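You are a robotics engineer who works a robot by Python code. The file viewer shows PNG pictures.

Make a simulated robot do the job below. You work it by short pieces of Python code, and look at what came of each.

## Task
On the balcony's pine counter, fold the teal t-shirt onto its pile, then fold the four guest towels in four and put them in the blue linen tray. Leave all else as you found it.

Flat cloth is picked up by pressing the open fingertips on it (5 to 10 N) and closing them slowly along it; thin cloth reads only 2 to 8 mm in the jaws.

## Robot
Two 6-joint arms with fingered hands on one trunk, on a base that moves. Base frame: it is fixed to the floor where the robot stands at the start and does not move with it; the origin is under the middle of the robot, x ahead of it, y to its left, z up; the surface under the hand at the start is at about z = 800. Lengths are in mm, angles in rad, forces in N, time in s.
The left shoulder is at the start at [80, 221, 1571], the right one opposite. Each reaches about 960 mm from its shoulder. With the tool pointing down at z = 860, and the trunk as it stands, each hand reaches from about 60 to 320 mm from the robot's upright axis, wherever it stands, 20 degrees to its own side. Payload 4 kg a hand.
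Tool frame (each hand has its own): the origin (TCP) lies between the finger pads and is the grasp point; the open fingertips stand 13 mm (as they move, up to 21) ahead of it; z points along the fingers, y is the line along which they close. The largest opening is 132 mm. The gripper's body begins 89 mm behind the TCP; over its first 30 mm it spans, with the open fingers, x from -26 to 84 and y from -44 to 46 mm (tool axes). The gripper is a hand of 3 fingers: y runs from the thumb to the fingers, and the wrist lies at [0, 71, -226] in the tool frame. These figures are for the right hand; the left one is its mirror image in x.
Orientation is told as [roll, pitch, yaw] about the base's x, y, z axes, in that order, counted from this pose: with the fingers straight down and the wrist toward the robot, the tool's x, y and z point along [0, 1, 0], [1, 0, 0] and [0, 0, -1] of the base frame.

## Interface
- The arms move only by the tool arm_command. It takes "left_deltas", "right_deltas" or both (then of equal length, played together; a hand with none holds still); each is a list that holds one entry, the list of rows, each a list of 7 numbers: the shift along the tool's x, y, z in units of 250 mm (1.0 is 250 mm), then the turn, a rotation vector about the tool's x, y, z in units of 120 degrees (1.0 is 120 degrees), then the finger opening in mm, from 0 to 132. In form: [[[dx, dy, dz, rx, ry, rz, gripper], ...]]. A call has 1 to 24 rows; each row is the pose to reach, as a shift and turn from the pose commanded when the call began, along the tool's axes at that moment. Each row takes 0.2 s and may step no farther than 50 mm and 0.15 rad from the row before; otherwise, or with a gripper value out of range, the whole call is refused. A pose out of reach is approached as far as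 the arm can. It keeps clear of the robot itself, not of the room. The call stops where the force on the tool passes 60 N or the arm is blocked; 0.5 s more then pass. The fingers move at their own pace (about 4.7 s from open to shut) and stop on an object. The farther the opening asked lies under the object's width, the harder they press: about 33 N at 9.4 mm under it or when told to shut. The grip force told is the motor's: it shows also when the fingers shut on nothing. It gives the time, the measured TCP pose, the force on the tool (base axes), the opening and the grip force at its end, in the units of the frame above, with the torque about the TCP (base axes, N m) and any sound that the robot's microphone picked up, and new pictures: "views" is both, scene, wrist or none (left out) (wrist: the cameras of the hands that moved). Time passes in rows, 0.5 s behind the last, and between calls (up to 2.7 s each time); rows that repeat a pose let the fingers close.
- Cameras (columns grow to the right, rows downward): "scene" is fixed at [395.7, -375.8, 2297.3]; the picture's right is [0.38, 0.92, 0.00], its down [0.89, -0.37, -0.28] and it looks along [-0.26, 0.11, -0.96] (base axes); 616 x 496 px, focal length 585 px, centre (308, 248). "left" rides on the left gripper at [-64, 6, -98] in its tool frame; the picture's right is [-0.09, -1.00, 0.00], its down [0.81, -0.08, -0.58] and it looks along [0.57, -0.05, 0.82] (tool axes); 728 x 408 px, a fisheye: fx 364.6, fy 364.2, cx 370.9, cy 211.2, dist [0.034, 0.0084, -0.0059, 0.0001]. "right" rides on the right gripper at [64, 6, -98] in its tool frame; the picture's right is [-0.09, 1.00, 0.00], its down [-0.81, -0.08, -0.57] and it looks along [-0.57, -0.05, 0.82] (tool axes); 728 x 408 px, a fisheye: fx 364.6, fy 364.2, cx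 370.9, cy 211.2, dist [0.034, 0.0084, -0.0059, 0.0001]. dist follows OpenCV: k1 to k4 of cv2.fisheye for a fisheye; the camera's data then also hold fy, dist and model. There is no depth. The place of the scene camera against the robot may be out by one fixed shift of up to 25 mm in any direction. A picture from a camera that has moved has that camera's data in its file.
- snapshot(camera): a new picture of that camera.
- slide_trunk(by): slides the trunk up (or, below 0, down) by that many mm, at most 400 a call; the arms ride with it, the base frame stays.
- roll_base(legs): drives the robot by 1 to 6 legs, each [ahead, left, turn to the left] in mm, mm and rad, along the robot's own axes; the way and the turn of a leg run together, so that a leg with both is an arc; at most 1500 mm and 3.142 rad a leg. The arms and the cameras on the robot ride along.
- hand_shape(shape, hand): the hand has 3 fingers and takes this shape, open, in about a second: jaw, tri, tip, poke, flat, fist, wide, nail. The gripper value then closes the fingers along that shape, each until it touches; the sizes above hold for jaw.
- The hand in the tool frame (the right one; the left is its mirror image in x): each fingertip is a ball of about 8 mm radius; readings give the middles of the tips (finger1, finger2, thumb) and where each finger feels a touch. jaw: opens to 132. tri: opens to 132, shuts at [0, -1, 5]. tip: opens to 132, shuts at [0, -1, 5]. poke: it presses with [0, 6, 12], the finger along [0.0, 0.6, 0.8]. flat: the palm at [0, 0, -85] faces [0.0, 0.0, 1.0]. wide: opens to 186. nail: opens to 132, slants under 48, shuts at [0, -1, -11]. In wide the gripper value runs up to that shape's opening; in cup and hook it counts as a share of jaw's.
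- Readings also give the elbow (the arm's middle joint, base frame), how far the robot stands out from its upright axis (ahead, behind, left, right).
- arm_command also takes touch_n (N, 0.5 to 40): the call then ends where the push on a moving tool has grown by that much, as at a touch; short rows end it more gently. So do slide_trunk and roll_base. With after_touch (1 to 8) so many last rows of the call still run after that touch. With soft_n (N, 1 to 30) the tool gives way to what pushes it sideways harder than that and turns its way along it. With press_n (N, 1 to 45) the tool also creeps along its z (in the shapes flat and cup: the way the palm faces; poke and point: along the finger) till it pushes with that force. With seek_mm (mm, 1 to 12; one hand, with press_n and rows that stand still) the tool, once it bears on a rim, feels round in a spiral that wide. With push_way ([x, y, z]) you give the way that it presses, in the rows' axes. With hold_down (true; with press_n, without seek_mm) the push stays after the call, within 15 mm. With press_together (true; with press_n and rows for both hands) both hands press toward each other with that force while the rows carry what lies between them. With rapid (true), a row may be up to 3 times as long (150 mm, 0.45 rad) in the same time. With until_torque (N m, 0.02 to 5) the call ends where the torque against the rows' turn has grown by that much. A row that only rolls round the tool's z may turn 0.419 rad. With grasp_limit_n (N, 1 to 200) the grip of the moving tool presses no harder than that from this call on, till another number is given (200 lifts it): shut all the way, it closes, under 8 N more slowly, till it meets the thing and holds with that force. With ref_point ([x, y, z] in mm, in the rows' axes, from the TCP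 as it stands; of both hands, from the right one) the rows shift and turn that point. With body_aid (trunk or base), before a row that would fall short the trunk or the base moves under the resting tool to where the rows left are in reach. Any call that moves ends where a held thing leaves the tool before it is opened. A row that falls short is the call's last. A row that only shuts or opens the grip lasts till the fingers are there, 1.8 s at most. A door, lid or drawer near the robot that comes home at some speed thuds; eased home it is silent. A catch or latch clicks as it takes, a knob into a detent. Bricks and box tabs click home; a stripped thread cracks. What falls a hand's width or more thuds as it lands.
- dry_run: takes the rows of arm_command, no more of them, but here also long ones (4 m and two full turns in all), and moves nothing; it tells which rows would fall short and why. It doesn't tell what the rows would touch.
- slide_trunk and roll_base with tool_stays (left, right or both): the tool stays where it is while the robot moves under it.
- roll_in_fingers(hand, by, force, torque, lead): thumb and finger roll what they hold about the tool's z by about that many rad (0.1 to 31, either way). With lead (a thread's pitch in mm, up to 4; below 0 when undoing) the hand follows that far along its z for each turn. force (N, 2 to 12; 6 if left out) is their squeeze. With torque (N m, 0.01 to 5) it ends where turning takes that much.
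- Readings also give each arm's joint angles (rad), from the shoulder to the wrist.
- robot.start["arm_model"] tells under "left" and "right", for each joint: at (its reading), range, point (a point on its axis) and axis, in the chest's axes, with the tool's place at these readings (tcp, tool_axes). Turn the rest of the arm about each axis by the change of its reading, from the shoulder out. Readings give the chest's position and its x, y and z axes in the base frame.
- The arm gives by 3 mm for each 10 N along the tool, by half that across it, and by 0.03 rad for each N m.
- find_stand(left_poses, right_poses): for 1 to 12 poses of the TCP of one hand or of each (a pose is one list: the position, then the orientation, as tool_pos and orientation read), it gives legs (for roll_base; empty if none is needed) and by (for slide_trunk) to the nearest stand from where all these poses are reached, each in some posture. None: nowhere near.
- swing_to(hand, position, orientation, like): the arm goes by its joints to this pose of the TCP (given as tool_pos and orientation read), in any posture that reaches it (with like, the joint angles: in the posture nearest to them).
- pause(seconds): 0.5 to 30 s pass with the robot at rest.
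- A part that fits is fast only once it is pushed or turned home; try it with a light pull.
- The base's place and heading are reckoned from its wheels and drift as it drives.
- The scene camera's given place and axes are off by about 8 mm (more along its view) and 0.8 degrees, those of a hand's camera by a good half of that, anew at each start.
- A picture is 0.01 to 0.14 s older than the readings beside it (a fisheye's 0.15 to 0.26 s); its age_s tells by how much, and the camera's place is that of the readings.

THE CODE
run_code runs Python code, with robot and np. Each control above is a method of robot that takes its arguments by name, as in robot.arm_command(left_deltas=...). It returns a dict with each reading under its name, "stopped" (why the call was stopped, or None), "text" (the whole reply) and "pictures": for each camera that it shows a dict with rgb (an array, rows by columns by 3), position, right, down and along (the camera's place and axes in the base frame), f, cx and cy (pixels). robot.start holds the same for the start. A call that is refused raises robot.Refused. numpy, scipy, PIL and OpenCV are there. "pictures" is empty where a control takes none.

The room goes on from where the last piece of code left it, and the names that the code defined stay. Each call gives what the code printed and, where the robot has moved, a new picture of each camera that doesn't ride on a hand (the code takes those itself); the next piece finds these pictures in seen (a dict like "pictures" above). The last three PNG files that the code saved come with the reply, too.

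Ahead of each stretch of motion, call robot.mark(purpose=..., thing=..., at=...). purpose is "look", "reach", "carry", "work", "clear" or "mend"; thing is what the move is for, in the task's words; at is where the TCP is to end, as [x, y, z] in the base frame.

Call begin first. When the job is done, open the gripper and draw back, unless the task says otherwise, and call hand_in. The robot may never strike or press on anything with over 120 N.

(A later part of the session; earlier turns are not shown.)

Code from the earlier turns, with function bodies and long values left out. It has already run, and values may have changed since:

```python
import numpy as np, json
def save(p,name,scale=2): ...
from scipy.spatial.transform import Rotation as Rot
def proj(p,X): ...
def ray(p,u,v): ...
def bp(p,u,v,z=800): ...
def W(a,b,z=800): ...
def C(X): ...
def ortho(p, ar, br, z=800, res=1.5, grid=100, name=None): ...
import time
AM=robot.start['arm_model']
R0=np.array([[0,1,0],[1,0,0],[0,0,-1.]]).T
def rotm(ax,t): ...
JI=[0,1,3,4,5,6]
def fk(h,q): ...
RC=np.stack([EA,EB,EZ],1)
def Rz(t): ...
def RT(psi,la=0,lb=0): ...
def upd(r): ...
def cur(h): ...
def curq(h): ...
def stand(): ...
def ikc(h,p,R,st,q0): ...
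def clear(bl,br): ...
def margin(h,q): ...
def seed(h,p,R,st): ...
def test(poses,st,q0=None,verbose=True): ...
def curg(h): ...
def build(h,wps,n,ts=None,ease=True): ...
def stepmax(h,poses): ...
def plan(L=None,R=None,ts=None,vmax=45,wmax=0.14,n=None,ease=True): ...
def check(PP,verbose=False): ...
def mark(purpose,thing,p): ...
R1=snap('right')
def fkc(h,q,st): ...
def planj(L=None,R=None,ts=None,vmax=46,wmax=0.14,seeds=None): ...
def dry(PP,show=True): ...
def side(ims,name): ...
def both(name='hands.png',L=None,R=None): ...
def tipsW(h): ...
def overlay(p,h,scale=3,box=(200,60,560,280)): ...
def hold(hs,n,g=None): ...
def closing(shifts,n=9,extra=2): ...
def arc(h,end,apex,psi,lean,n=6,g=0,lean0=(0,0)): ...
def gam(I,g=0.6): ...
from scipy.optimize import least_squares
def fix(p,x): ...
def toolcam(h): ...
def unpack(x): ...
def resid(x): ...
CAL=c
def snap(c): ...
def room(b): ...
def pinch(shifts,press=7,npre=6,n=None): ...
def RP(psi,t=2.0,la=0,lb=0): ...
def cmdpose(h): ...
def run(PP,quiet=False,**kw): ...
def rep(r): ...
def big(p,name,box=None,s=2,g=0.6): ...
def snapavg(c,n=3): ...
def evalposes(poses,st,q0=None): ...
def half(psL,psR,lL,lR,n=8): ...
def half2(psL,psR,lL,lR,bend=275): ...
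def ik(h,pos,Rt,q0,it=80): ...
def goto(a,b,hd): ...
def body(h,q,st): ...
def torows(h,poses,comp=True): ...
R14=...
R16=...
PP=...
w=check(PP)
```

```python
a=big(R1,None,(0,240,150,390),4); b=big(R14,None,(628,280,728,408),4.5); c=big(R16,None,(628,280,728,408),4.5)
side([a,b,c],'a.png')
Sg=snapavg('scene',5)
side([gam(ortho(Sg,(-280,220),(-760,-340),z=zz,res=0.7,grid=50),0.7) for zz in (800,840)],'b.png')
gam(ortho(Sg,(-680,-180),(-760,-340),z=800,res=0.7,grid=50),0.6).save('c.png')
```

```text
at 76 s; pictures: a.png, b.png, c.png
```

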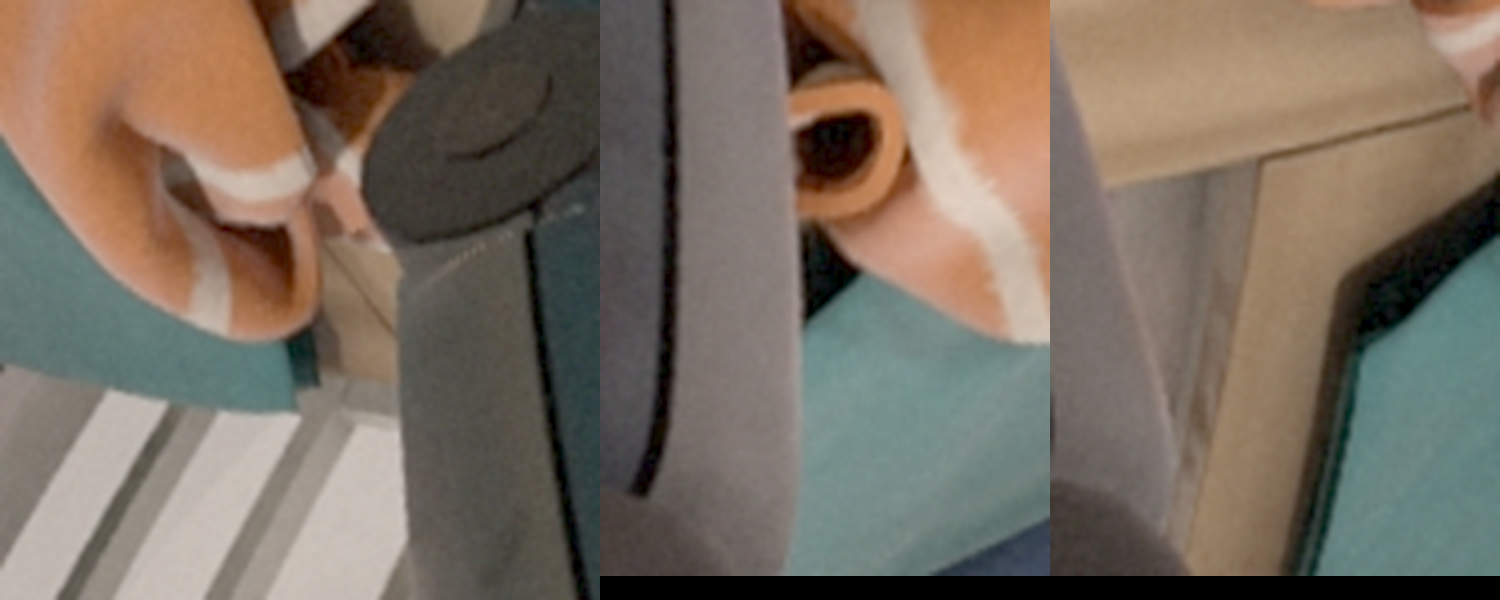

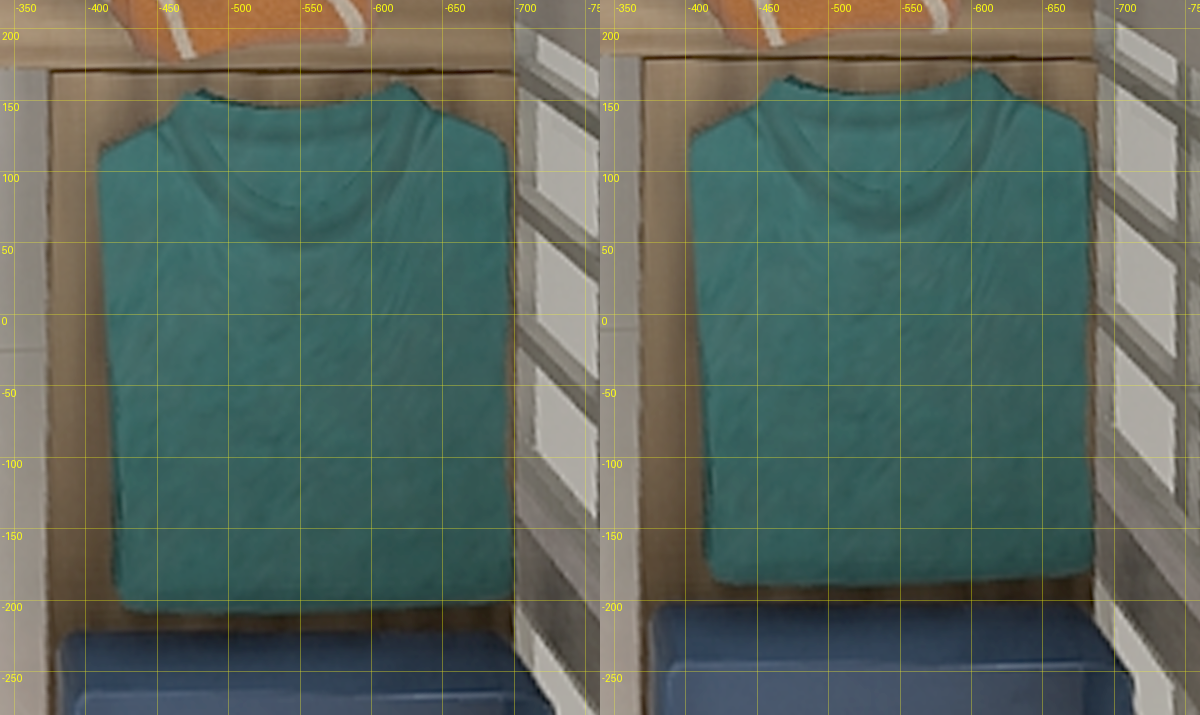

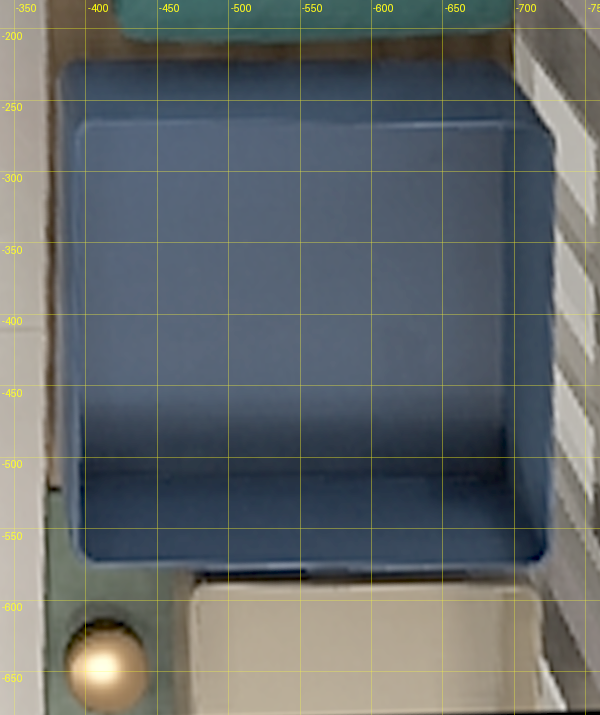

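```python
def tri(obs):
    A=np.zeros((3,3)); b=np.zeros(3); L=[]
    for p,uv in obs:
        d=ray(p,uv[0]-0.5,uv[1]-0.5); M=np.eye(3)-np.outer(d,d); A+=M; b+=M@p['position']; L.append((M,p['position']))
    X=np.linalg.solve(A,b); return C(X).round(1),[round(float(np.linalg.norm(M@(X-o))),1) for M,o in L]
def suv(a,b,z=800): return proj(Sg,W(a,b,z))+0.5
R1f=fix(R1,CAL['right'])
print(tri([(R1f,(73.75,342.5)),(Sg,suv(118,-692))]))
print(tri([(R16,(696.9,356.7)),(Sg,suv(113,-410))]))
print('side counter corner',C(bp(R16,(1260-1050)/4.5+628,280+160/4.5,800)).round(), 'scene: (171,-376)')
# crease pick
for st in [(200,-40,0,1453),(200,-40,0,1500),(200,-40,0,1560),(152,60,-26,1453),(152,60,-26,1560),(190,0,-10,1530)]:
    print(st,evalposes([{'left':([695,55,z],RT(-90,0,-6)),'right':([495,55,z],RT(-105,0,-6))} for z in (880,820)],st))
```

```text
(array([ 126. , -677.8,  834.6]), [2.5, 2.5])
(array([ 121.6, -400.9,  836.9]), [3.6, 3.6])
side counter corner [ 165. -374.  800.] scene: (171,-376)
(200, -40, 0, 1453) {'e': 0.07, 'm': 0.01, 'clr': -37.35, 'L': 199.0, 'B': 219.0, 'W': 352.0, 'Z': 91.0}
(200, -40, 0, 1500) {'e': 0.28, 'm': 0.11, 'clr': -18.2, 'L': 199.0, 'B': 219.0, 'W': 352.0, 'Z': 91.0}
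(200, -40, 0, 1560) {'e': 0.22, 'm': 0.26, 'clr': 4.54, 'L': 199.0, 'B': 219.0, 'W': 359.0, 'Z': 91.0}
(152, 60, -26, 1453) {'e': 25.18, 'm': 0.0, 'clr': -16.09, 'L': 155.0, 'B': 219.0, 'W': 474.0, 'Z': 91.0}
(152, 60, -26, 1560) {'e': 0.03, 'm': 0.17, 'clr': 27.93, 'L': 155.0, 'B': 219.0, 'W': 474.0, 'Z': 91.0}
(190, 0, -10, 1530) {'e': 0.08, 'm': 0.13, 'clr': 5.39, 'L': 176.0, 'B': 219.0, 'W': 399.0, 'Z': 91.0}
at 76 s; pictures: none, as the robot has not moved
```

```python
def capsules(h,q,st):
    Rb=Rz(np.radians(st[2])); c=np.array([st[0],st[1],st[3]])
    p,R,pts,axs=fk(h,q); p=Rb@p+c; R=Rb@R; pts=pts@Rb.T+c
    sx=1 if h=='right' else -1
    A=np.array([pts[1],pts[2],pts[3],pts[4],pts[4],pts[5],p+R@[0,0,-60],p+R@[sx*64,6,-105],p+R@[0,45,-100],p+R@[0,-45,-100]])
    B=np.array([pts[2],pts[3],pts[4],pts[4],pts[5],p+R@[0,0,-115],p+R@[0,0,-15],p+R@[sx*64,6,-105],p+R@[0,50,-45],p+R@[0,-50,-45]])
    r=np.array([55,55,40,58,42,43,22,22,20,15.]); t=np.linspace(0,1,6)
    return p,R,(A[:,None]+(B-A)[:,None]*t[None,:,None]).reshape(-1,3),np.repeat(r,6)
def roomclear(X,r,st):
    d=np.minimum.reduce([436-X[:,1],972-X[:,0],X[:,1]+700])-r
    return d
def optpose(tg,st,q0,wori=1.0,cl=45,mj=0.2,qprev=None):
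    """tg: {h:(pos,Rideal)} -> joint solutions, orientation soft"""
    hs=list(tg)
    def f(x):
        out=[];B=[]
        for k,h in enumerate(hs):
            q=np.zeros(7); q[JI]=x[6*k:6*k+6]; p,R,X,r=capsules(h,q,st); B.append((X,r))
            rg=np.array(AM[h]['range'])[JI]; xx=x[6*k:6*k+6]
            w_=wori[h] if isinstance(wori,dict) else wori
            out+=list(3*(p-tg[h][0]))+list(w_*np.degrees(Rot.from_matrix(R@tg[h][1].T).as_rotvec()))
            out+=list(400*np.maximum(0,mj-np.minimum(xx-rg[:,0],rg[:,1]-xx)))+[300*max(0,0.4-xx[2])]
            out.append(3*max(0,18-roomclear(X,r,st).min()))
            if qprev: out+=list(5*(xx-qprev[h][JI]))
        if len(B)==2:
            D=np.linalg.norm(B[0][0][:,None]-B[1][0][None],axis=2)-B[0][1][:,None]-B[1][1][None]
            out.append(2.5*max(0,cl-D.min()))
        return np.array(out)
    s=least_squares(f,np.concatenate([q0[h][JI] for h in hs]),max_nfev=40,x_scale=1.0)
    Q={}
    for k,h in enumerate(hs): q=np.zeros(7); q[JI]=s.x[6*k:6*k+6]; Q[h]=q
    return Q,np.sqrt(2*s.cost)
def descr(R):
    z=R[:,2]; ang=np.degrees(np.arccos(np.clip(-z[2],-1,1))); n=np.hypot(z[0],z[1])+1e-9; la,lb=-z[0]/n*ang,-z[1]/n*ang
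    Ru=RT(0,la,lb)@R0.T; Rr=Ru.T@R; return (int(round(np.degrees(np.arctan2(Rr[1,1],Rr[0,1])))),int(round(la)),int(round(lb)))
KP=[(185,1215,-35),(100,1130,-35),(-40,1000,-35),(-185,862,-35)]
def placecost(st,verbose=False):
    q={'left':np.array([-0.5,0.3,0,1.5,-0.5,-1.5,0.5]),'right':np.array([0.2,0.3,0,1.5,-0.5,-1.5,0.5])}; tot=[]
    for a,z,la in KP:
        tg={'left':(np.array([a,-445,z]),RT(0,la)),'right':(np.array([a,-645,z]),RT(0,la))}
        q,c=optpose(tg,st,q); tot.append(round(c))
        if verbose: print([(h,fkc(h,q[h],st)[0].round(),descr(fkc(h,q[h],st)[1]),q[h][JI].round(1)) for h in q],round(clear(body('left',q['left'],st),body('right',q['right'],st))))
    return tot
t0=time.time()
for st in [(-400,-80,-30,1560),(-400,-80,-30,1480),(-350,-80,-45,1560),(-350,-80,-45,1490),(-250,-60,-60,1560),(-250,-60,-60,1490),(-150,-30,-80,1560),(-150,-30,-80,1490),(-480,-90,-20,1480)]:
    print(st,placecost(st))
print(time.time()-t0)
```

```text
(-400, -80, -30, 1560) [44, 43, 13, 14]
(-400, -80, -30, 1480) [42, 34, 15, 14]
(-350, -80, -45, 1560) [31, 21, 13, 14]
(-350, -80, -45, 1490) [44, 35, 14, 14]
(-250, -60, -60, 1560) [35, 22, 13, 18]
(-250, -60, -60, 1490) [48, 37, 14, 18]
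(-150, -30, -80, 1560) [52, 40, 20, 23]
(-150, -30, -80, 1490) [55, 37, 17, 24]
(-480, -90, -20, 1480) [31, 27, 15, 13]
5.072819948196411
at 76 s; pictures: none, as the robot has not moved
```

```python
for st in [(-350,-70,-45,1560),(-300,-50,-50,1570)]:
    print(st,placecost(st,True))
mark('clear','teal t-shirt',[685,200,900])
pl,Rl=cur('left'); pr,Rr=cur('right')
PP=plan(L=[(pl+[0,6,-2],Rl,60),(pl+[0,10,45],Rl,60)],R=[(pr+[0,6,0],Rr,60),(pr+[0,0,50],Rr,60)],ts=[7,11],n=11,ease=False)
r=run(PP)
mark('reach','teal t-shirt',[695,60,825])
r=upd(robot.slide_trunk(by=110)); print(stand())
PP=planj(L=[([695,60,890],RT(-90,0,-4),62)],R=[([497,55,890],RT(-105,0,-4),62)])
w=check(PP); ok=dry(PP,False)
L18,R18=both()
gam(ortho(snapavg('scene'),(420,720),(-150,480),z=815,res=0.5,grid=50),0.75).save('a.png')
```

```text
[('left', array([ 185., -445., 1215.]), (9, -52, 16), array([-0.3,  0.3,  1.9, -0. , -1.8,  1.1])), ('right', array([ 185., -645., 1215.]), (4, -46, 4), array([-0.2,  0.8,  1.2, -0. , -1.8, -0.6]))] 55
[('left', array([ 100., -445., 1130.]), (6, -44, 11), array([-0.5,  0.2,  1.8,  0. , -1.8,  1.3])), ('right', array([ 100., -645., 1130.]), (3, -43, 4), array([-0.1,  0.6,  1.4, -0. , -1.8, -0.7]))] 45
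[('left', array([ -40., -444., 1000.]), (-2, -34, 11), array([-0.7,  0.1,  1.6,  0.1, -1.6,  1.4])), ('right', array([ -40., -645., 1000.]), (3, -36, 4), array([ 0. ,  0.3,  1.5, -0.1, -1.7, -0.8]))] 44
[('left', array([-185., -445.,  862.]), (-3, -27, 9), array([-1. ,  0.2,  1.1,  0.2, -1.2,  1.6])), ('right', array([-185., -645.,  862.]), (4, -39, 4), array([ 0.3,  0.1,  1.3, -0.1, -1.3, -1.1]))] 44
(-350, -70, -45, 1560) [30, 20, 13, 14]
[('left', array([ 185., -445., 1215.]), (9, -50, 18), array([-0.4,  0.3,  2. , -0. , -1.8,  1.2])), ('right', array([ 185., -645., 1215.]), (5, -46, 4), array([-0.2,  0.8,  1.2, -0. , -1.8, -0.7]))] 59
[('left', array([ 100., -445., 1130.]), (6, -42, 11), array([-0.5,  0.2,  1.9,  0. , -1.8,  1.4])), ('right', array([ 100., -645., 1130.]), (3, -42, 4), array([-0.1,  0.5,  1.4, -0.1, -1.8, -0.8]))] 45
[('left', array([ -40., -444., 1000.]), (-2, -34, 11), array([-0.8,  0.1,  1.6,  0.1, -1.6,  1.5])), ('right', array([ -40., -645., 1000.]), (3, -36, 4), array([ 0. ,  0.3,  1.4, -0.1, -1.7, -0.9]))] 44
[('left', array([-185., -445.,  862.]), (-3, -23, 8), array([-1. ,  0.3,  1. ,  0.3, -1.1,  1.7])), ('right', array([-185., -645.,  862.]), (2, -41, 5), array([ 0.3,  0.1,  1.2, -0. , -1.2, -1.2]))] 44
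(-300, -50, -50, 1570) [30, 19, 13, 17]
t=78.9 stopped=None
  l p=[679.7 293.  885.9] psi=-148 z=[-0.09 -0.18 -0.98] F=[ 0.2 -0.5  0.1] w=60.6 gf=0.0
  r p=[506.8 242.2 890. ] psi=-97 z=[ 0.01  0.57 -0.82] F=[ 0.2  0.3 -0.9] w=60.6 gf=0.1 
(np.float64(152.8585669368027), np.float64(60.160772219337446), np.float64(-26.377581751025524), np.float64(1563.5))
left path [(686, 251, 974), (689, 225, 961), (691, 197, 948), (693, 167, 934), (695, 139, 920), (695, 115, 909), (696, 96, 900), (695, 81, 894), (695, 69, 891), (695, 60, 890)] minz 890
right path [(508, 219, 981), (508, 204, 970), (508, 185, 957), (508, 164, 944), (506, 142, 931), (505, 120, 919), (503, 100, 909), (501, 83, 901), (499, 68, 895), (497, 55, 890)] minz 890
rows 11 {'e': 0.29, 'clr': 24.34, 'm': 0.17, 'L': 71.0, 'B': 198.0, 'W': 474.0, 'Z': 162.0, 'dq': 0.2} {'left': array([-0.1,  0.2,  1.2, -0.6, -1.8, -1. ]), 'right': array([-0.8,  0. ,  1.4,  0.7, -1.1,  2. ])}
at 81 s; pictures: scene, hands.png, a.png
```

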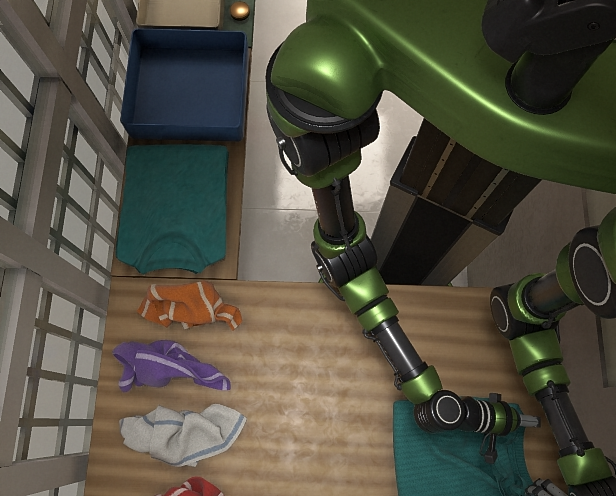

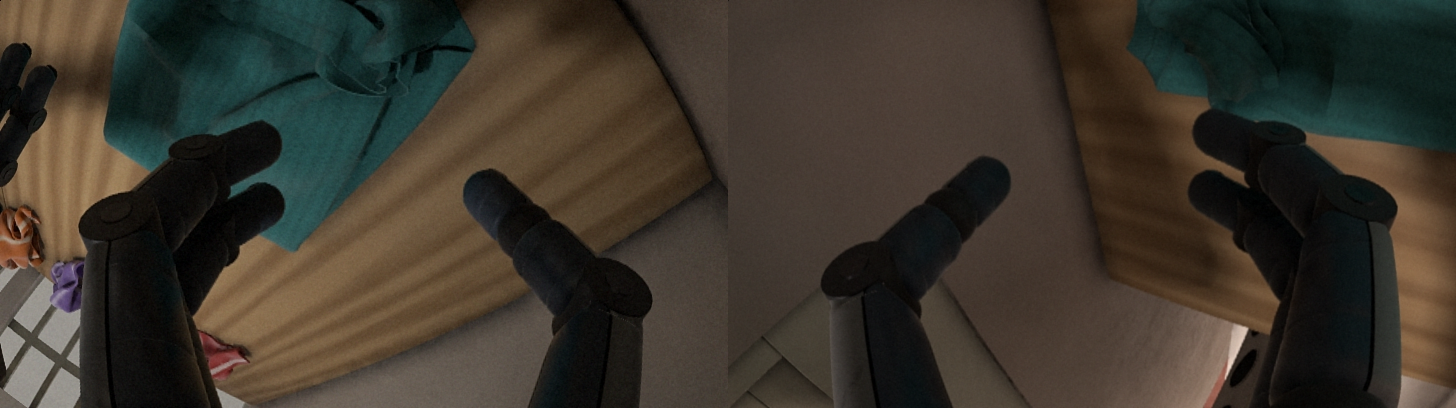

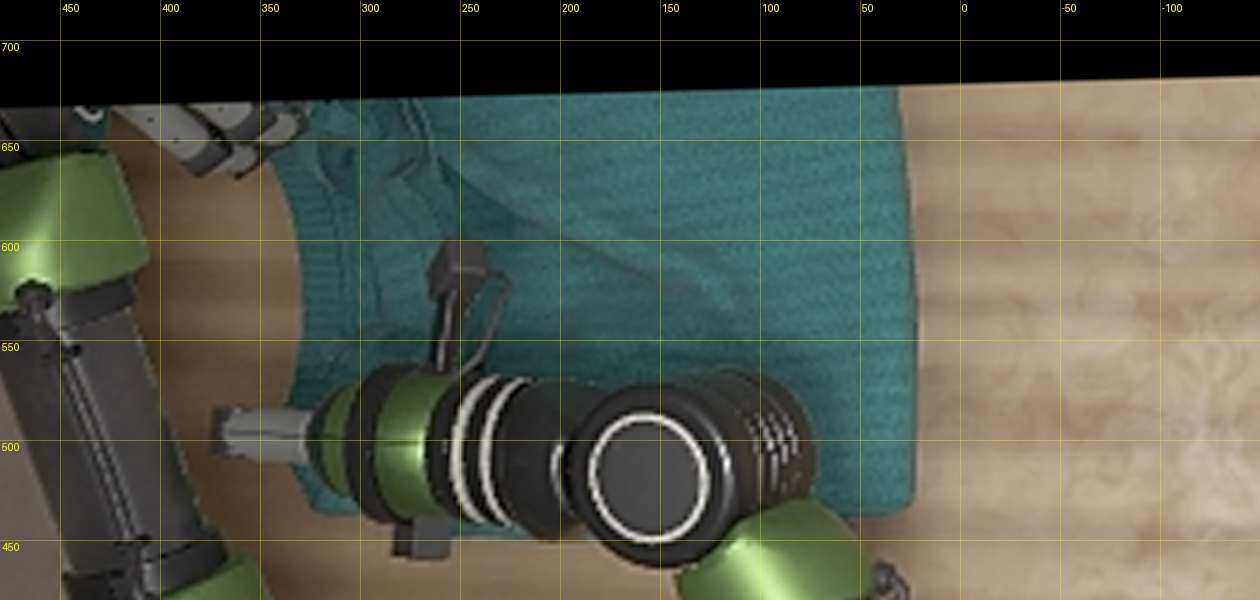

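```python
gam(ortho(L18,(420,800),(-50,440),z=812,res=0.5,grid=50)).save('a.png')
if ok:
    r=run(PP); L19,R19=both(); print(r['left_fingertips'],r['right_fingertips'])
    side([gam(ortho(L19,(600,820),(-60,200),z=810,res=0.4,grid=50)),gam(ortho(R19,(400,620),(-60,200),z=810,res=0.4,grid=50))],'b.png')
```

```text
t=83.4 stopped=None
  l p=[695.7  59.2 890.7] psi=-90 z=[ 0.    0.07 -1.  ] F=[ 0.   0.4 -0.1] w=61.8 gf=0.0
  r p=[497.8  54.6 890.8] psi=-105 z=[-0.    0.07 -1.  ] F=[0.2 0.2 0.4] w=61.5 gf=0.0 
[[-11.8, 38.7, 6.3], [12.0, 38.8, 4.4], [0.6, -39.8, 3.8]] [[12.7, 38.9, 4.9], [-12.4, 38.6, 6.8], [0.5, -39.8, 4.2]]
at 83 s; pictures: scene, a.png, hands.png, b.png
```

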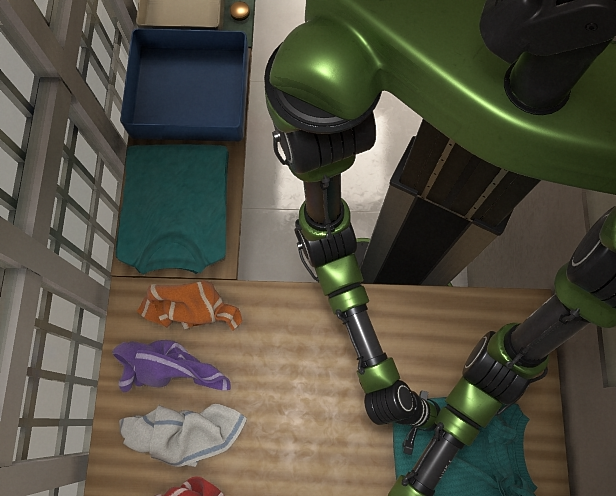

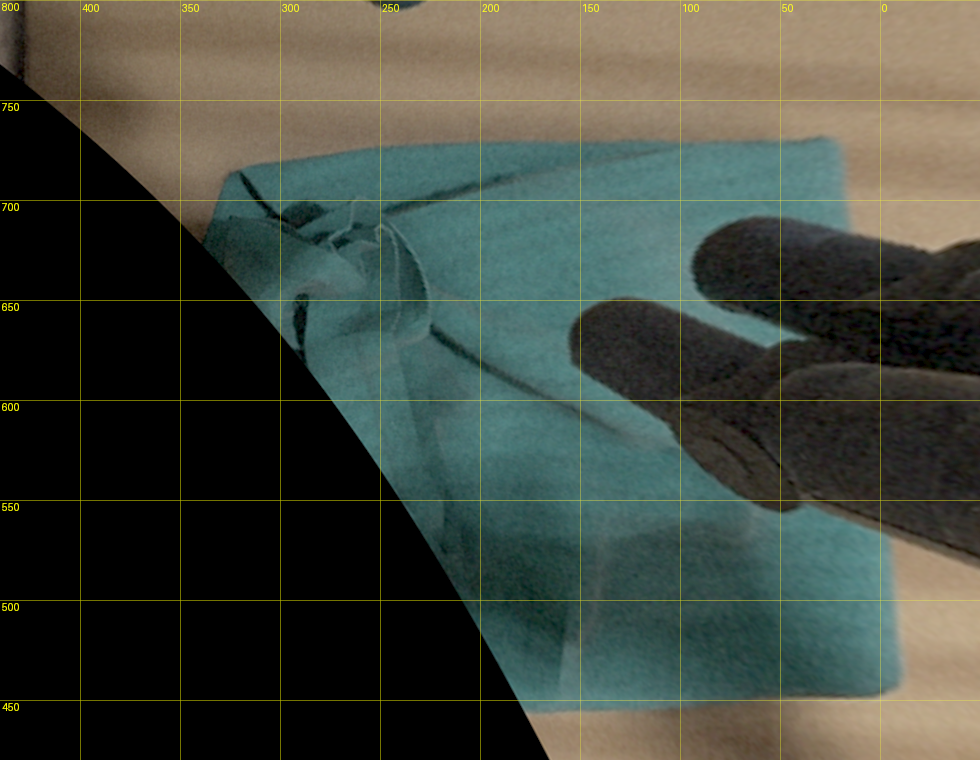

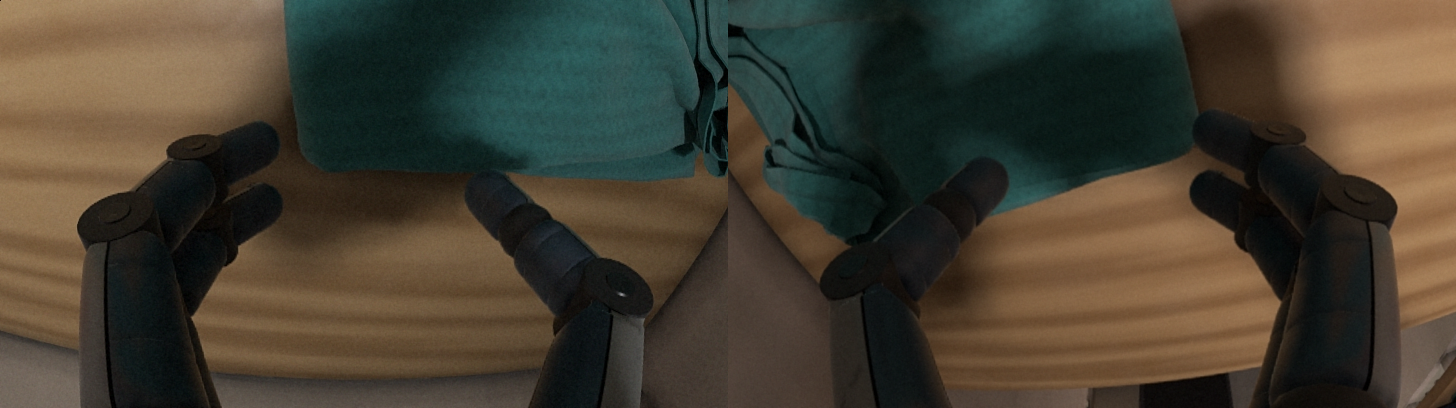

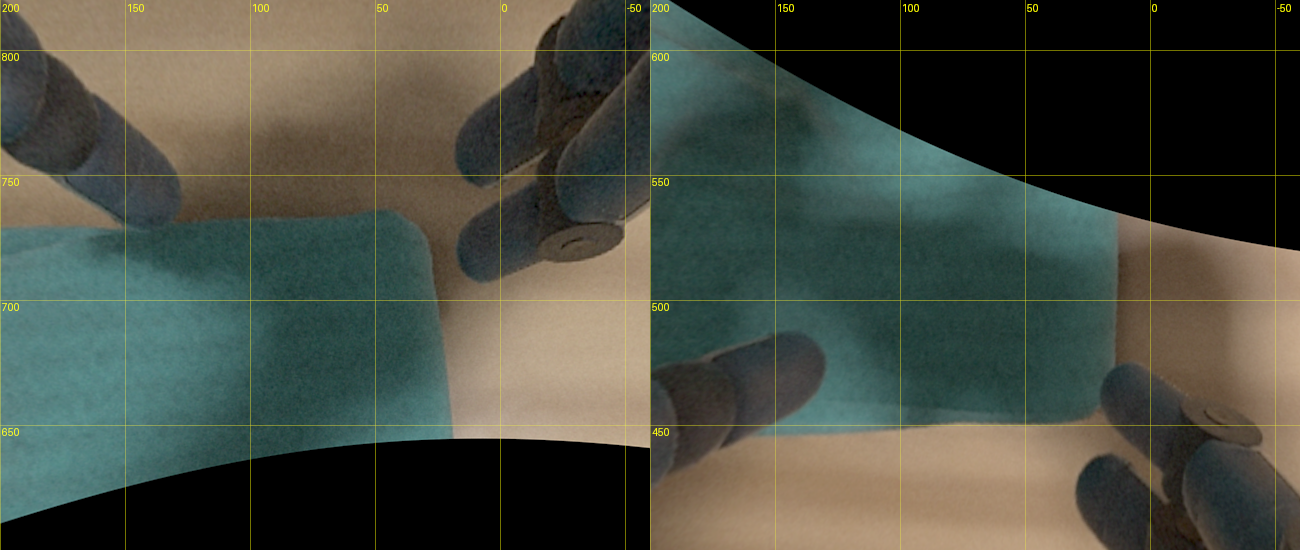

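```python
PP=plan(L=[([697,46,860],RT(-90,0,-7),40),([697,45,826],RT(-90,0,-8),40)],R=[([488,37,860],RT(-101,-1,-7),40),([488,35,826],RT(-99,-1,-8),40)],n=6)
w=check(PP)
if dry(PP,False):
    r=run(PP)
    r=run(hold(['left','right'],6),press_n=8); print(r['left_moment'],r['right_moment']); La,Ra=both('a.png')
```

```text
rows 6 {'e': 0.29, 'clr': 31.09, 'm': 0.18, 'L': 158.0, 'B': 217.0, 'W': 473.0, 'Z': 97.0, 'dq': 0.11} {'left': array([-0.2,  0.4,  0.7, -0.6, -1.7, -0.8]), 'right': array([-0.8,  0. ,  1.2,  0.9, -1. ,  1.6])}
t=85.3 stopped=None
  l p=[695.9  45.4 826. ] psi=-90 z=[-0.    0.14 -0.99] F=[-0.1  0.1  0.1] w=40.2 gf=0.0
  r p=[487.9  35.  826. ] psi=-99 z=[ 0.02  0.14 -0.99] F=[-0.2 -0.1  0.4] w=39.9 gf=0.0 
t=87.2 stopped=None
  l p=[696.4  45.8 817.8] psi=-90 z=[-0.    0.14 -0.99] F=[-1.  -1.4  9.2] w=39.9 gf=0.0
  r p=[488.1  36.4 817.7] psi=-99 z=[ 0.02  0.14 -0.99] F=[-2.3 -1.6  9.7] w=40.2 gf=0.0 {'left_touch': [[-10.9, 27.3, 13.8], [12.3, 27.7, 13.5], None], 'right_touch': [[11.8, 27.9, 14.3], [-11.2, 26.0, 14.6], None]}
[0.01, -0.13, -0.04] [-0.14, 0.12, -0.06]
at 87 s; pictures: scene, a.png
```

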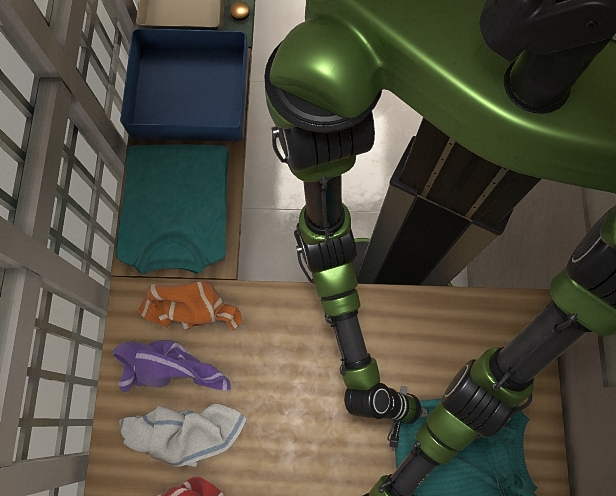

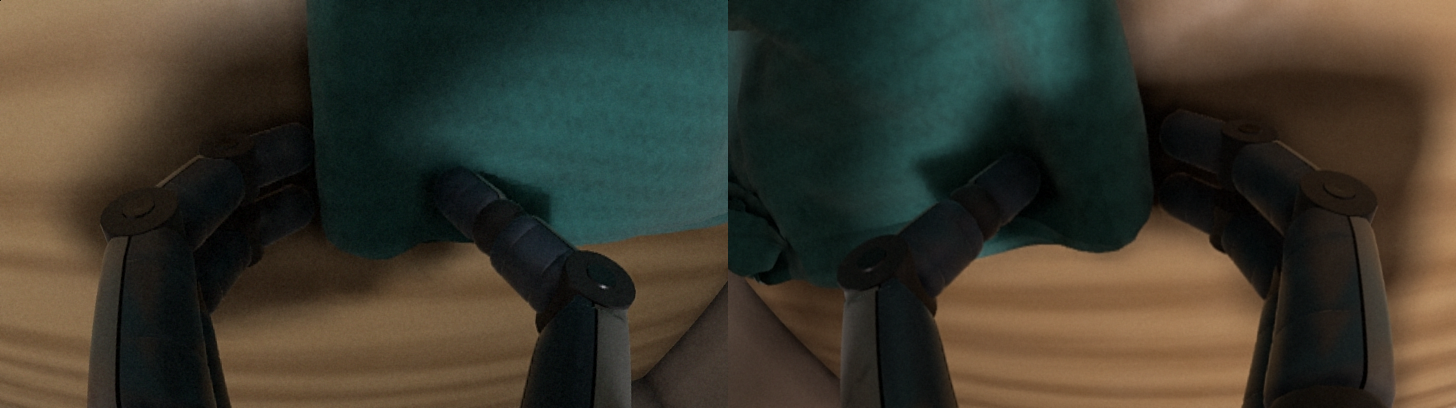

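```python
r=run(closing({'left':(0,10),'right':(2,10)},n=8),press_n=7); L20,R20=both(); print(r['left_fingertips'],r['right_fingertips'])
# plan the lift: rotate the pair toward the robot's own left-right line
st=stand(); q={h:curq(h) for h in ('left','right')}
c0=(cur('left')[0]+cur('right')[0])/2; half_=np.linalg.norm(cur('left')[0]-cur('right')[0])/2; print(c0,half_)
def pair(c,ang,hw): 
    d=np.array([np.cos(np.radians(ang)),np.sin(np.radians(ang)),0]); return np.array(c)+hw*d,np.array(c)-hw*d
def leanto(ang,l): return l*np.cos(np.radians(ang+90)),l*np.sin(np.radians(ang+90))
KL=[([592,80,900],0,-3),([590,140,1020],2,15),([585,170,1140],8,32),([575,120,1225],25,48),([570,-20,1240],50,52),([560,-150,1240],70,52)]
LW={'left':[],'right':[]}
for c,ang,l in KL:
    pl,pr=pair(c,ang,half_); Ri=RT(-90+ang,*leanto(ang,l))
    q,cost=optpose({'left':(pl,Ri),'right':(pr,Ri)},st,q,cl=40)
    for h in q: LW[h].append((*fkc(h,q[h],st),0))
    print(round(cost),descr(Ri),[(fkc(h,q[h],st)[0].round(),descr(fkc(h,q[h],st)[1]),q[h][JI].round(1)) for h in q],round(clear(body('left',q['left'],st),body('right',q['right'],st))))
```

```text
t=89.3 stopped=None
  l p=[696.9  55.7 817.4] psi=-90 z=[-0.    0.14 -0.99] F=[-0.6 -1.8  6.1] w=19.8 gf=33.0
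  r p=[490.4  45.7 816.2] psi=-99 z=[ 0.02  0.14 -0.99] F=[ 0.8 -2.3  6.5] w=19.2 gf=33.0 
[[-12.4, 12.0, 1.8], [11.8, 11.6, 1.8], [0.5, -10.7, -0.8]] [[12.8, 12.0, 3.2], [-12.4, 12.5, 2.8], [0.4, -9.8, -0.3]]
[593.63411139  50.71993486 816.8       ] 103.38186494738807
10 (-90, 0, -3) [(array([695.,  80., 900.]), (-89, 0, 2), array([-0. ,  0.1,  1.3, -0.6, -1.8, -1.1])), (array([488.,  80., 900.]), (-90, -1, -12), array([-0.8,  0. ,  1.4,  0.9, -1.2,  1.7]))] 39
37 (-88, -1, 15) [(array([ 693.,  144., 1021.]), (-95, -14, 28), array([ 0.3, -0.2,  2. , -0.3, -1.6, -1.5])), (array([ 487.,  135., 1018.]), (-91, 0, -13), array([-0.9,  0.1,  1.7,  0.8, -1.3,  2. ]))] 34
51 (-82, -4, 32) [(array([ 687.,  186., 1140.]), (-83, -24, 64), array([ 0.9, -0.1,  2.1,  0.5, -1.8, -1.6])), (array([ 484.,  154., 1140.]), (-99, 14, 7), array([-1.1,  0.4,  1.7,  0.5, -1.8,  2.6]))] 35
50 (-65, -20, 44) [(array([ 669.,  164., 1224.]), (-75, -39, 67), array([ 0.9, -0.2,  2.4,  0.7, -1.8, -1.4])), (array([ 481.,   76., 1224.]), (-71, -42, 15), array([-1.3,  0.1,  2.3, -0. , -1.8,  1.8]))] 41
51 (-40, -40, 33) [(array([ 637.,   59., 1239.]), (-50, -40, 77), array([ 0.6, -0.3,  2.4,  0.9, -1.8, -0.8])), (array([ 504.,  -99., 1239.]), (-47, -63, 44), array([-1.2, -0.2,  2.4, -0.6, -1.8,  1.2]))] 96
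65 (-20, -49, 18) [(array([ 597.,  -53., 1239.]), (-31, -31, 74), array([ 0.2, -0.3,  2.4,  0.9, -1.8, -0.2])), (array([ 525., -247., 1239.]), (-27, -60, 51), array([-0.7, -0.2,  2.4, -0.7, -1.8,  0.6]))] 95
at 89 s; pictures: scene, hands.png
```

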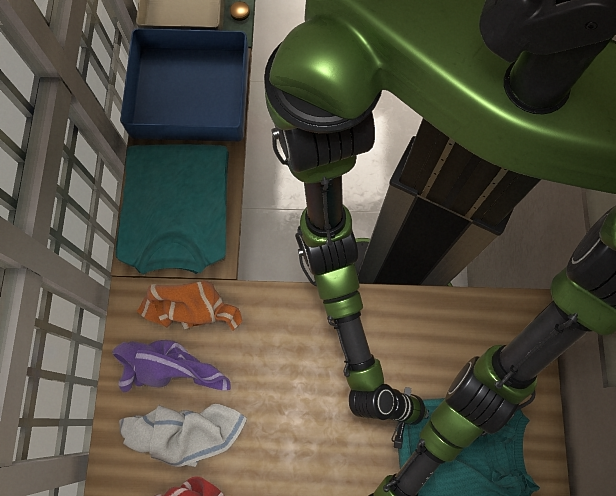

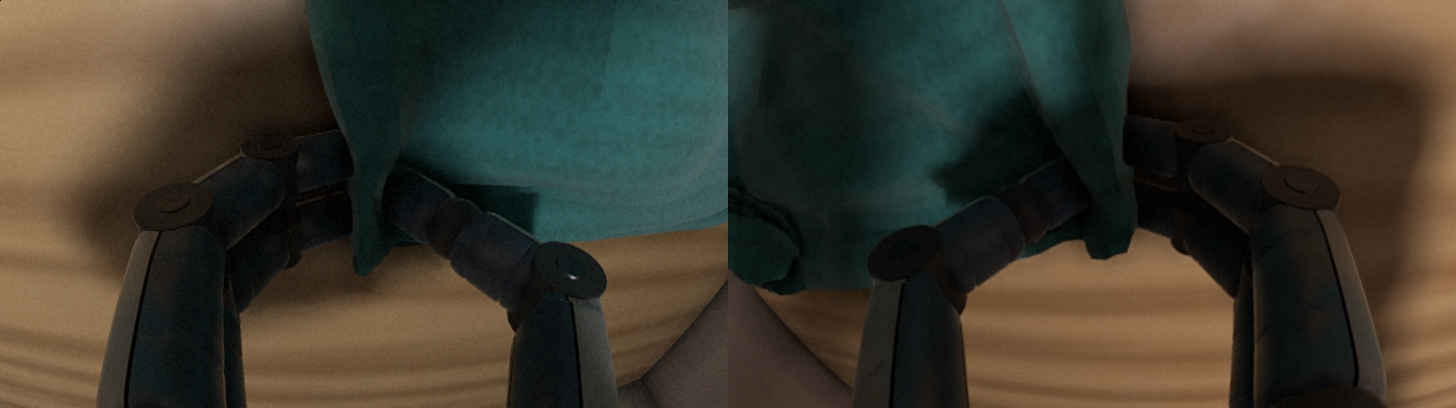

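```python
q={h:curq(h) for h in ('left','right')}
KL=[([600,62,915],0,-3),([622,70,1035],8,12),([655,35,1150],25,30),([690,-70,1225],52,45),([715,-200,1245],85,52)]
LW={'left':[],'right':[]}
for c,ang,l in KL:
    pl,pr=pair(c,ang,half_); Ri=RT(-90+ang,*leanto(ang,l))
    q,cost=optpose({'left':(pl,Ri),'right':(pr,Ri)},st,q,cl=40,mj=0.15)
    for h,p_ in (('left',pl),('right',pr)): LW[h].append((p_,fkc(h,q[h],st)[1],0))
    print(round(cost),descr(Ri),[(fkc(h,q[h],st)[0].round(),descr(fkc(h,q[h],st)[1]),q[h][JI].round(1)) for h in q],round(clear(body('left',q['left'],st),body('right',q['right'],st))))
PP=plan(L=LW['left'],R=LW['right'],ts=[1,2,3,4,5],n=24); w=check(PP); ok=dry(PP); print(stepmax('left',PP['left']),stepmax('right',PP['right']))
print([round(np.linalg.norm(a[0]-b[0])) for a,b in zip(PP['left'],PP['right'])])
```

```text
10 (-90, 0, -3) [(array([703.,  62., 915.]), (-90, 0, 2), array([-0.1,  0.2,  1.3, -0.6, -1.8, -1.1])), (array([497.,  62., 915.]), (-90, -1, -11), array([-0.8,  0. ,  1.5,  0.9, -1.3,  1.7]))] 40
23 (-82, -2, 12) [(array([ 724.,   85., 1035.]), (-85, -13, 26), array([ 0.2, -0. ,  1.9, -0.3, -1.8, -1.2])), (array([ 520.,   55., 1035.]), (-85, 1, 1), array([-0.8,  0.2,  1.7,  0.7, -1.6,  2. ]))] 38
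30 (-65, -13, 27) [(array([ 749.,   79., 1150.]), (-72, -32, 37), array([ 0.3, -0. ,  2.2, -0.1, -1.9, -1. ])), (array([ 561.,   -9., 1150.]), (-73, -27, 23), array([-1. ,  0.2,  2. ,  0.1, -1.9,  1.7]))] 62
30 (-38, -35, 28) [(array([ 754.,   11., 1225.]), (-39, -53, 37), array([ 0.1, -0. ,  2.3,  0.1, -1.9, -0.2])), (array([ 626., -151., 1225.]), (-42, -56, 30), array([-0.7,  0.1,  2.2, -0.2, -1.9,  0.8]))] 51
21 (-5, -52, 5) [(array([ 724.,  -97., 1245.]), (-3, -66, 13), array([-0.4,  0.1,  2.2, -0.2, -1.9,  0.7])), (array([ 706., -303., 1245.]), (-5, -64, 7), array([-0.2,  0.3,  2. ,  0.1, -1.9, -0.1]))] 45
rows 24 {'e': 0.13, 'clr': 31.45, 'm': 0.06, 'L': 158.0, 'B': 207.0, 'W': 359.0, 'Z': 99.0, 'dq': 0.24} {'left': array([-0.4,  0.1,  2.2, -0.2, -1.9,  0.7]), 'right': array([-0.2,  0.3,  2. ,  0.1, -1.9, -0.1])}
dry: every row is in reach
left fingertips at the last pose, as now bent (base frame): [[621.0, -396.0, 1256.0], [634.0, -376.0, 1253.0], [616.0, -382.0, 1235.0]]
right fingertips at the last pose, as now bent (base frame): [[535.0, -558.0, 1254.0], [523.0, -579.0, 1254.0], [517.0, -563.0, 1237.0]]
[np.float64(35.33856437909968), np.float64(0.15353900163040912)] [np.float64(46.73620522878183), np.float64(0.18651738381080232)]
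[207, 207, 207, 207, 207, 207, 207, 207, 207, 207, 206, 207, 207, 206, 205, 205, 206, 207, 207, 206, 205, 205, 205, 207]
at 89 s; pictures: scene
```

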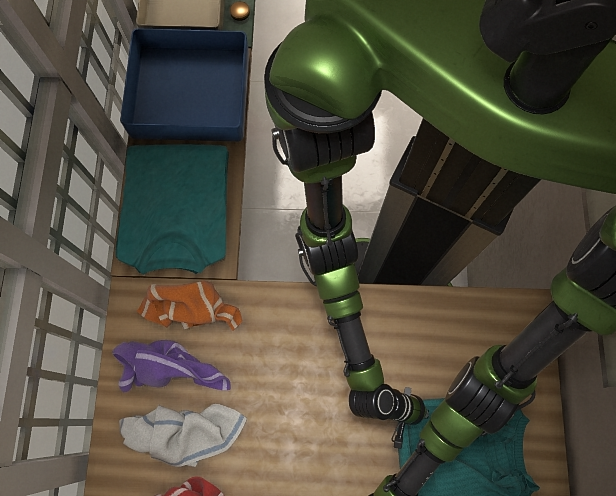

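```python
mark('carry','teal t-shirt',[-185,-545,862])
r=run(PP,rapid=True); L21,R21=both(); save(snap('scene'),'a.png')
```

```text
t=94.9 stopped=None
  l p=[ 723.7  -96.2 1243.8] psi=9 z=[ 0.9  -0.19 -0.39] F=[-3.2 -1.7  1.3] w=16.2 gf=33.2
  r p=[ 706.3 -302.2 1244.2] psi=-3 z=[ 0.9  -0.09 -0.43] F=[-0.7  1.8 -1. ] w=14.7 gf=33.3
at 96 s; pictures: scene, hands.png, a.png
```

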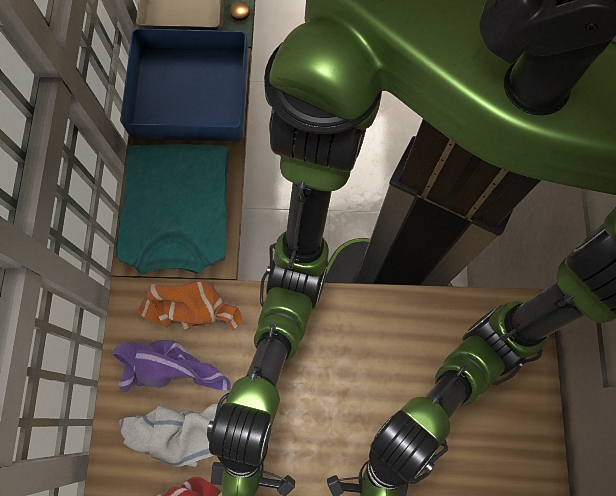

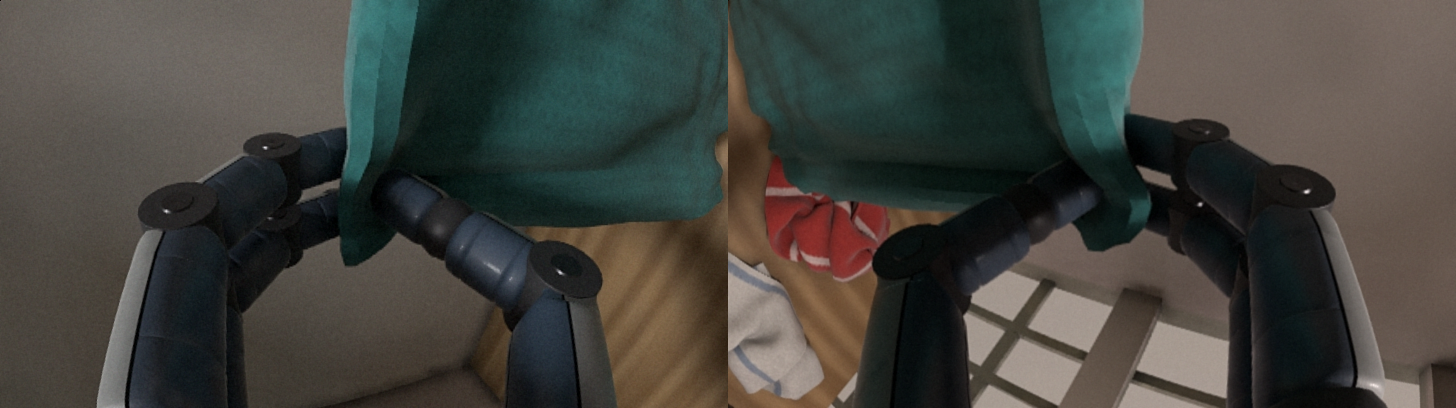

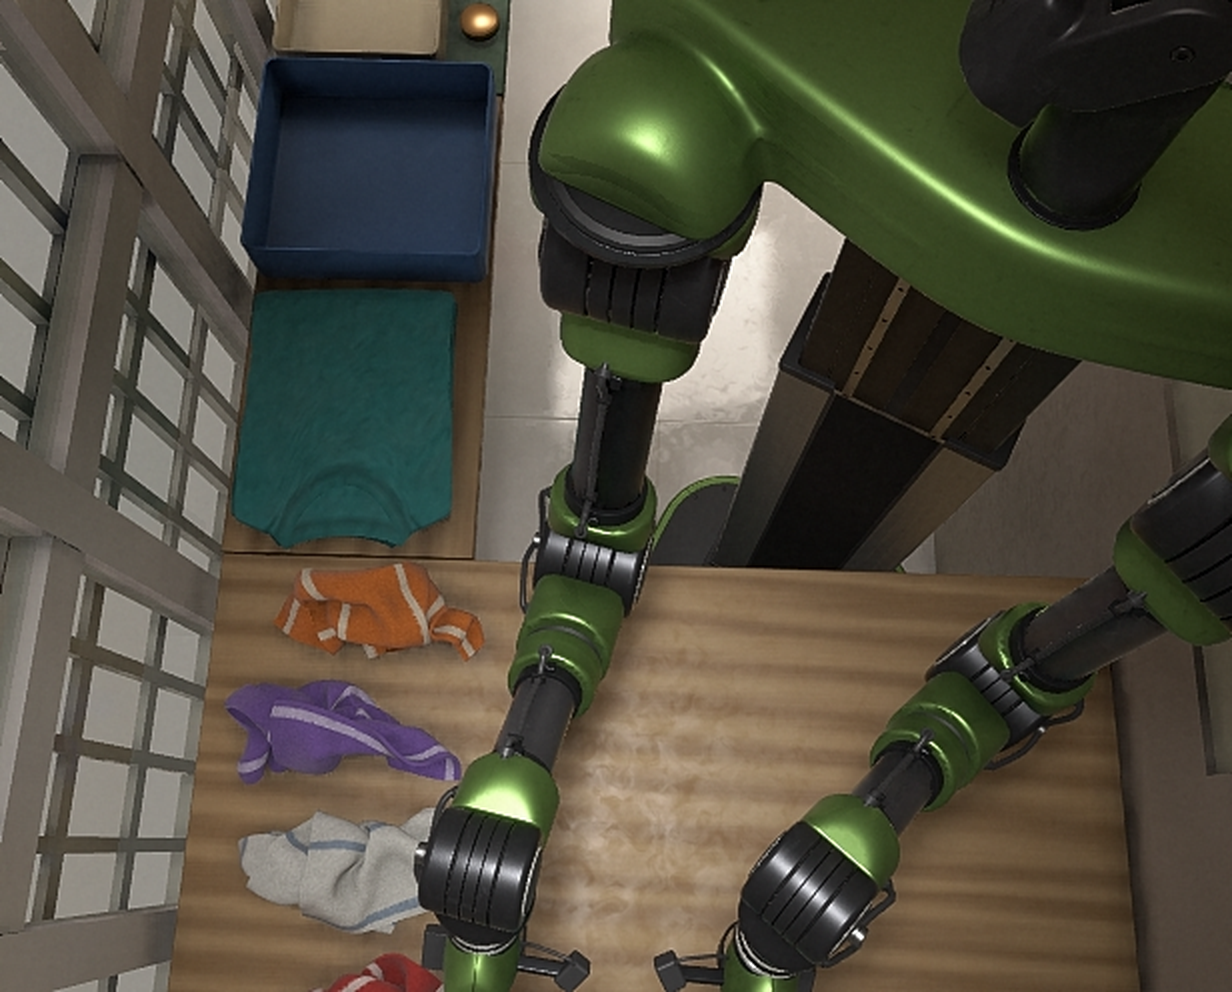

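```python
def hit(p,uv,n,d0):
    d=RC.T@ray(p,*uv); o=RC.T@p['position']; n=np.array(n,float); return (o+d*(d0-o@n)/(d@n)).round()
for uv in [(722,205),(715,160)]: print('L',hit(L21,uv,[1,0,0],730),hit(L21,uv,[0,1,0],-60))
for uv in [(45,165),(30,120)]: print('R',hit(R21,uv,[1,0,0],710),hit(R21,uv,[0,1,0],-335))
print(placecost((-340,-30,-45,1563),True))
leg=goto(-340,-30,-45); print(leg)
```

```text
L [730. -64. 584.] [736. -60. 545.]
L [ 730. -131.  788.] [ 1769.   -60. -4386.]
R [ 710. -373.  767.] [ 686. -335.  912.]
R [ 710. -303.  829.] [ 751. -335.  612.]
[('left', array([ 185., -445., 1215.]), (9, -50, 15), array([-0.4,  0.4,  1.8, -0. , -1.8,  1.2])), ('right', array([ 185., -645., 1215.]), (4, -41, 4), array([-0.2,  0.9,  1. , -0.1, -1.8, -0.7]))] 51
[('left', array([ 100., -445., 1130.]), (4, -40, 12), array([-0.5,  0.3,  1.7,  0.1, -1.8,  1.3])), ('right', array([ 100., -645., 1130.]), (3, -40, 4), array([-0.1,  0.6,  1.2, -0.1, -1.8, -0.7]))] 45
[('left', array([ -40., -444., 1000.]), (-2, -34, 11), array([-0.7,  0.2,  1.5,  0.1, -1.6,  1.4])), ('right', array([ -40., -645., 1000.]), (3, -36, 4), array([ 0.1,  0.3,  1.4, -0.1, -1.7, -0.9]))] 44
[('left', array([-185., -445.,  862.]), (-2, -25, 8), array([-1. ,  0.4,  0.9,  0.3, -1.1,  1.6])), ('right', array([-185., -645.,  862.]), (2, -41, 4), array([ 0.4,  0.1,  1.2, -0. , -1.2, -1.2]))] 44
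[26, 16, 13, 16]
[-348.43349828567744, -361.76713551161373, -0.3250225131280817]
at 96 s; pictures: none, as the robot has not moved
```

```python
r=upd(robot.roll_base(legs=[leg])); rep(r); print(stand()); L22,R22=both(); S22=snap('scene'); save(S22,'a.png')
```

```text
t=100.2 stopped=None
  l p=[ 154.1 -362.3 1243.3] psi=-10 z=[ 0.79 -0.47 -0.39] F=[-3.8 -0.5  1. ] w=16.2 gf=32.9
  r p=[  71.1 -551.8 1243.7] psi=-22 z=[ 0.82 -0.38 -0.43] F=[ 0.3  1.2 -1.1] w=14.7 gf=33.2 
(np.float64(-335.3585874427625), np.float64(-30.057076178414764), np.float64(-45.51437210839502), np.float64(1563.2))
at 102 s; pictures: scene, hands.png, a.png
```

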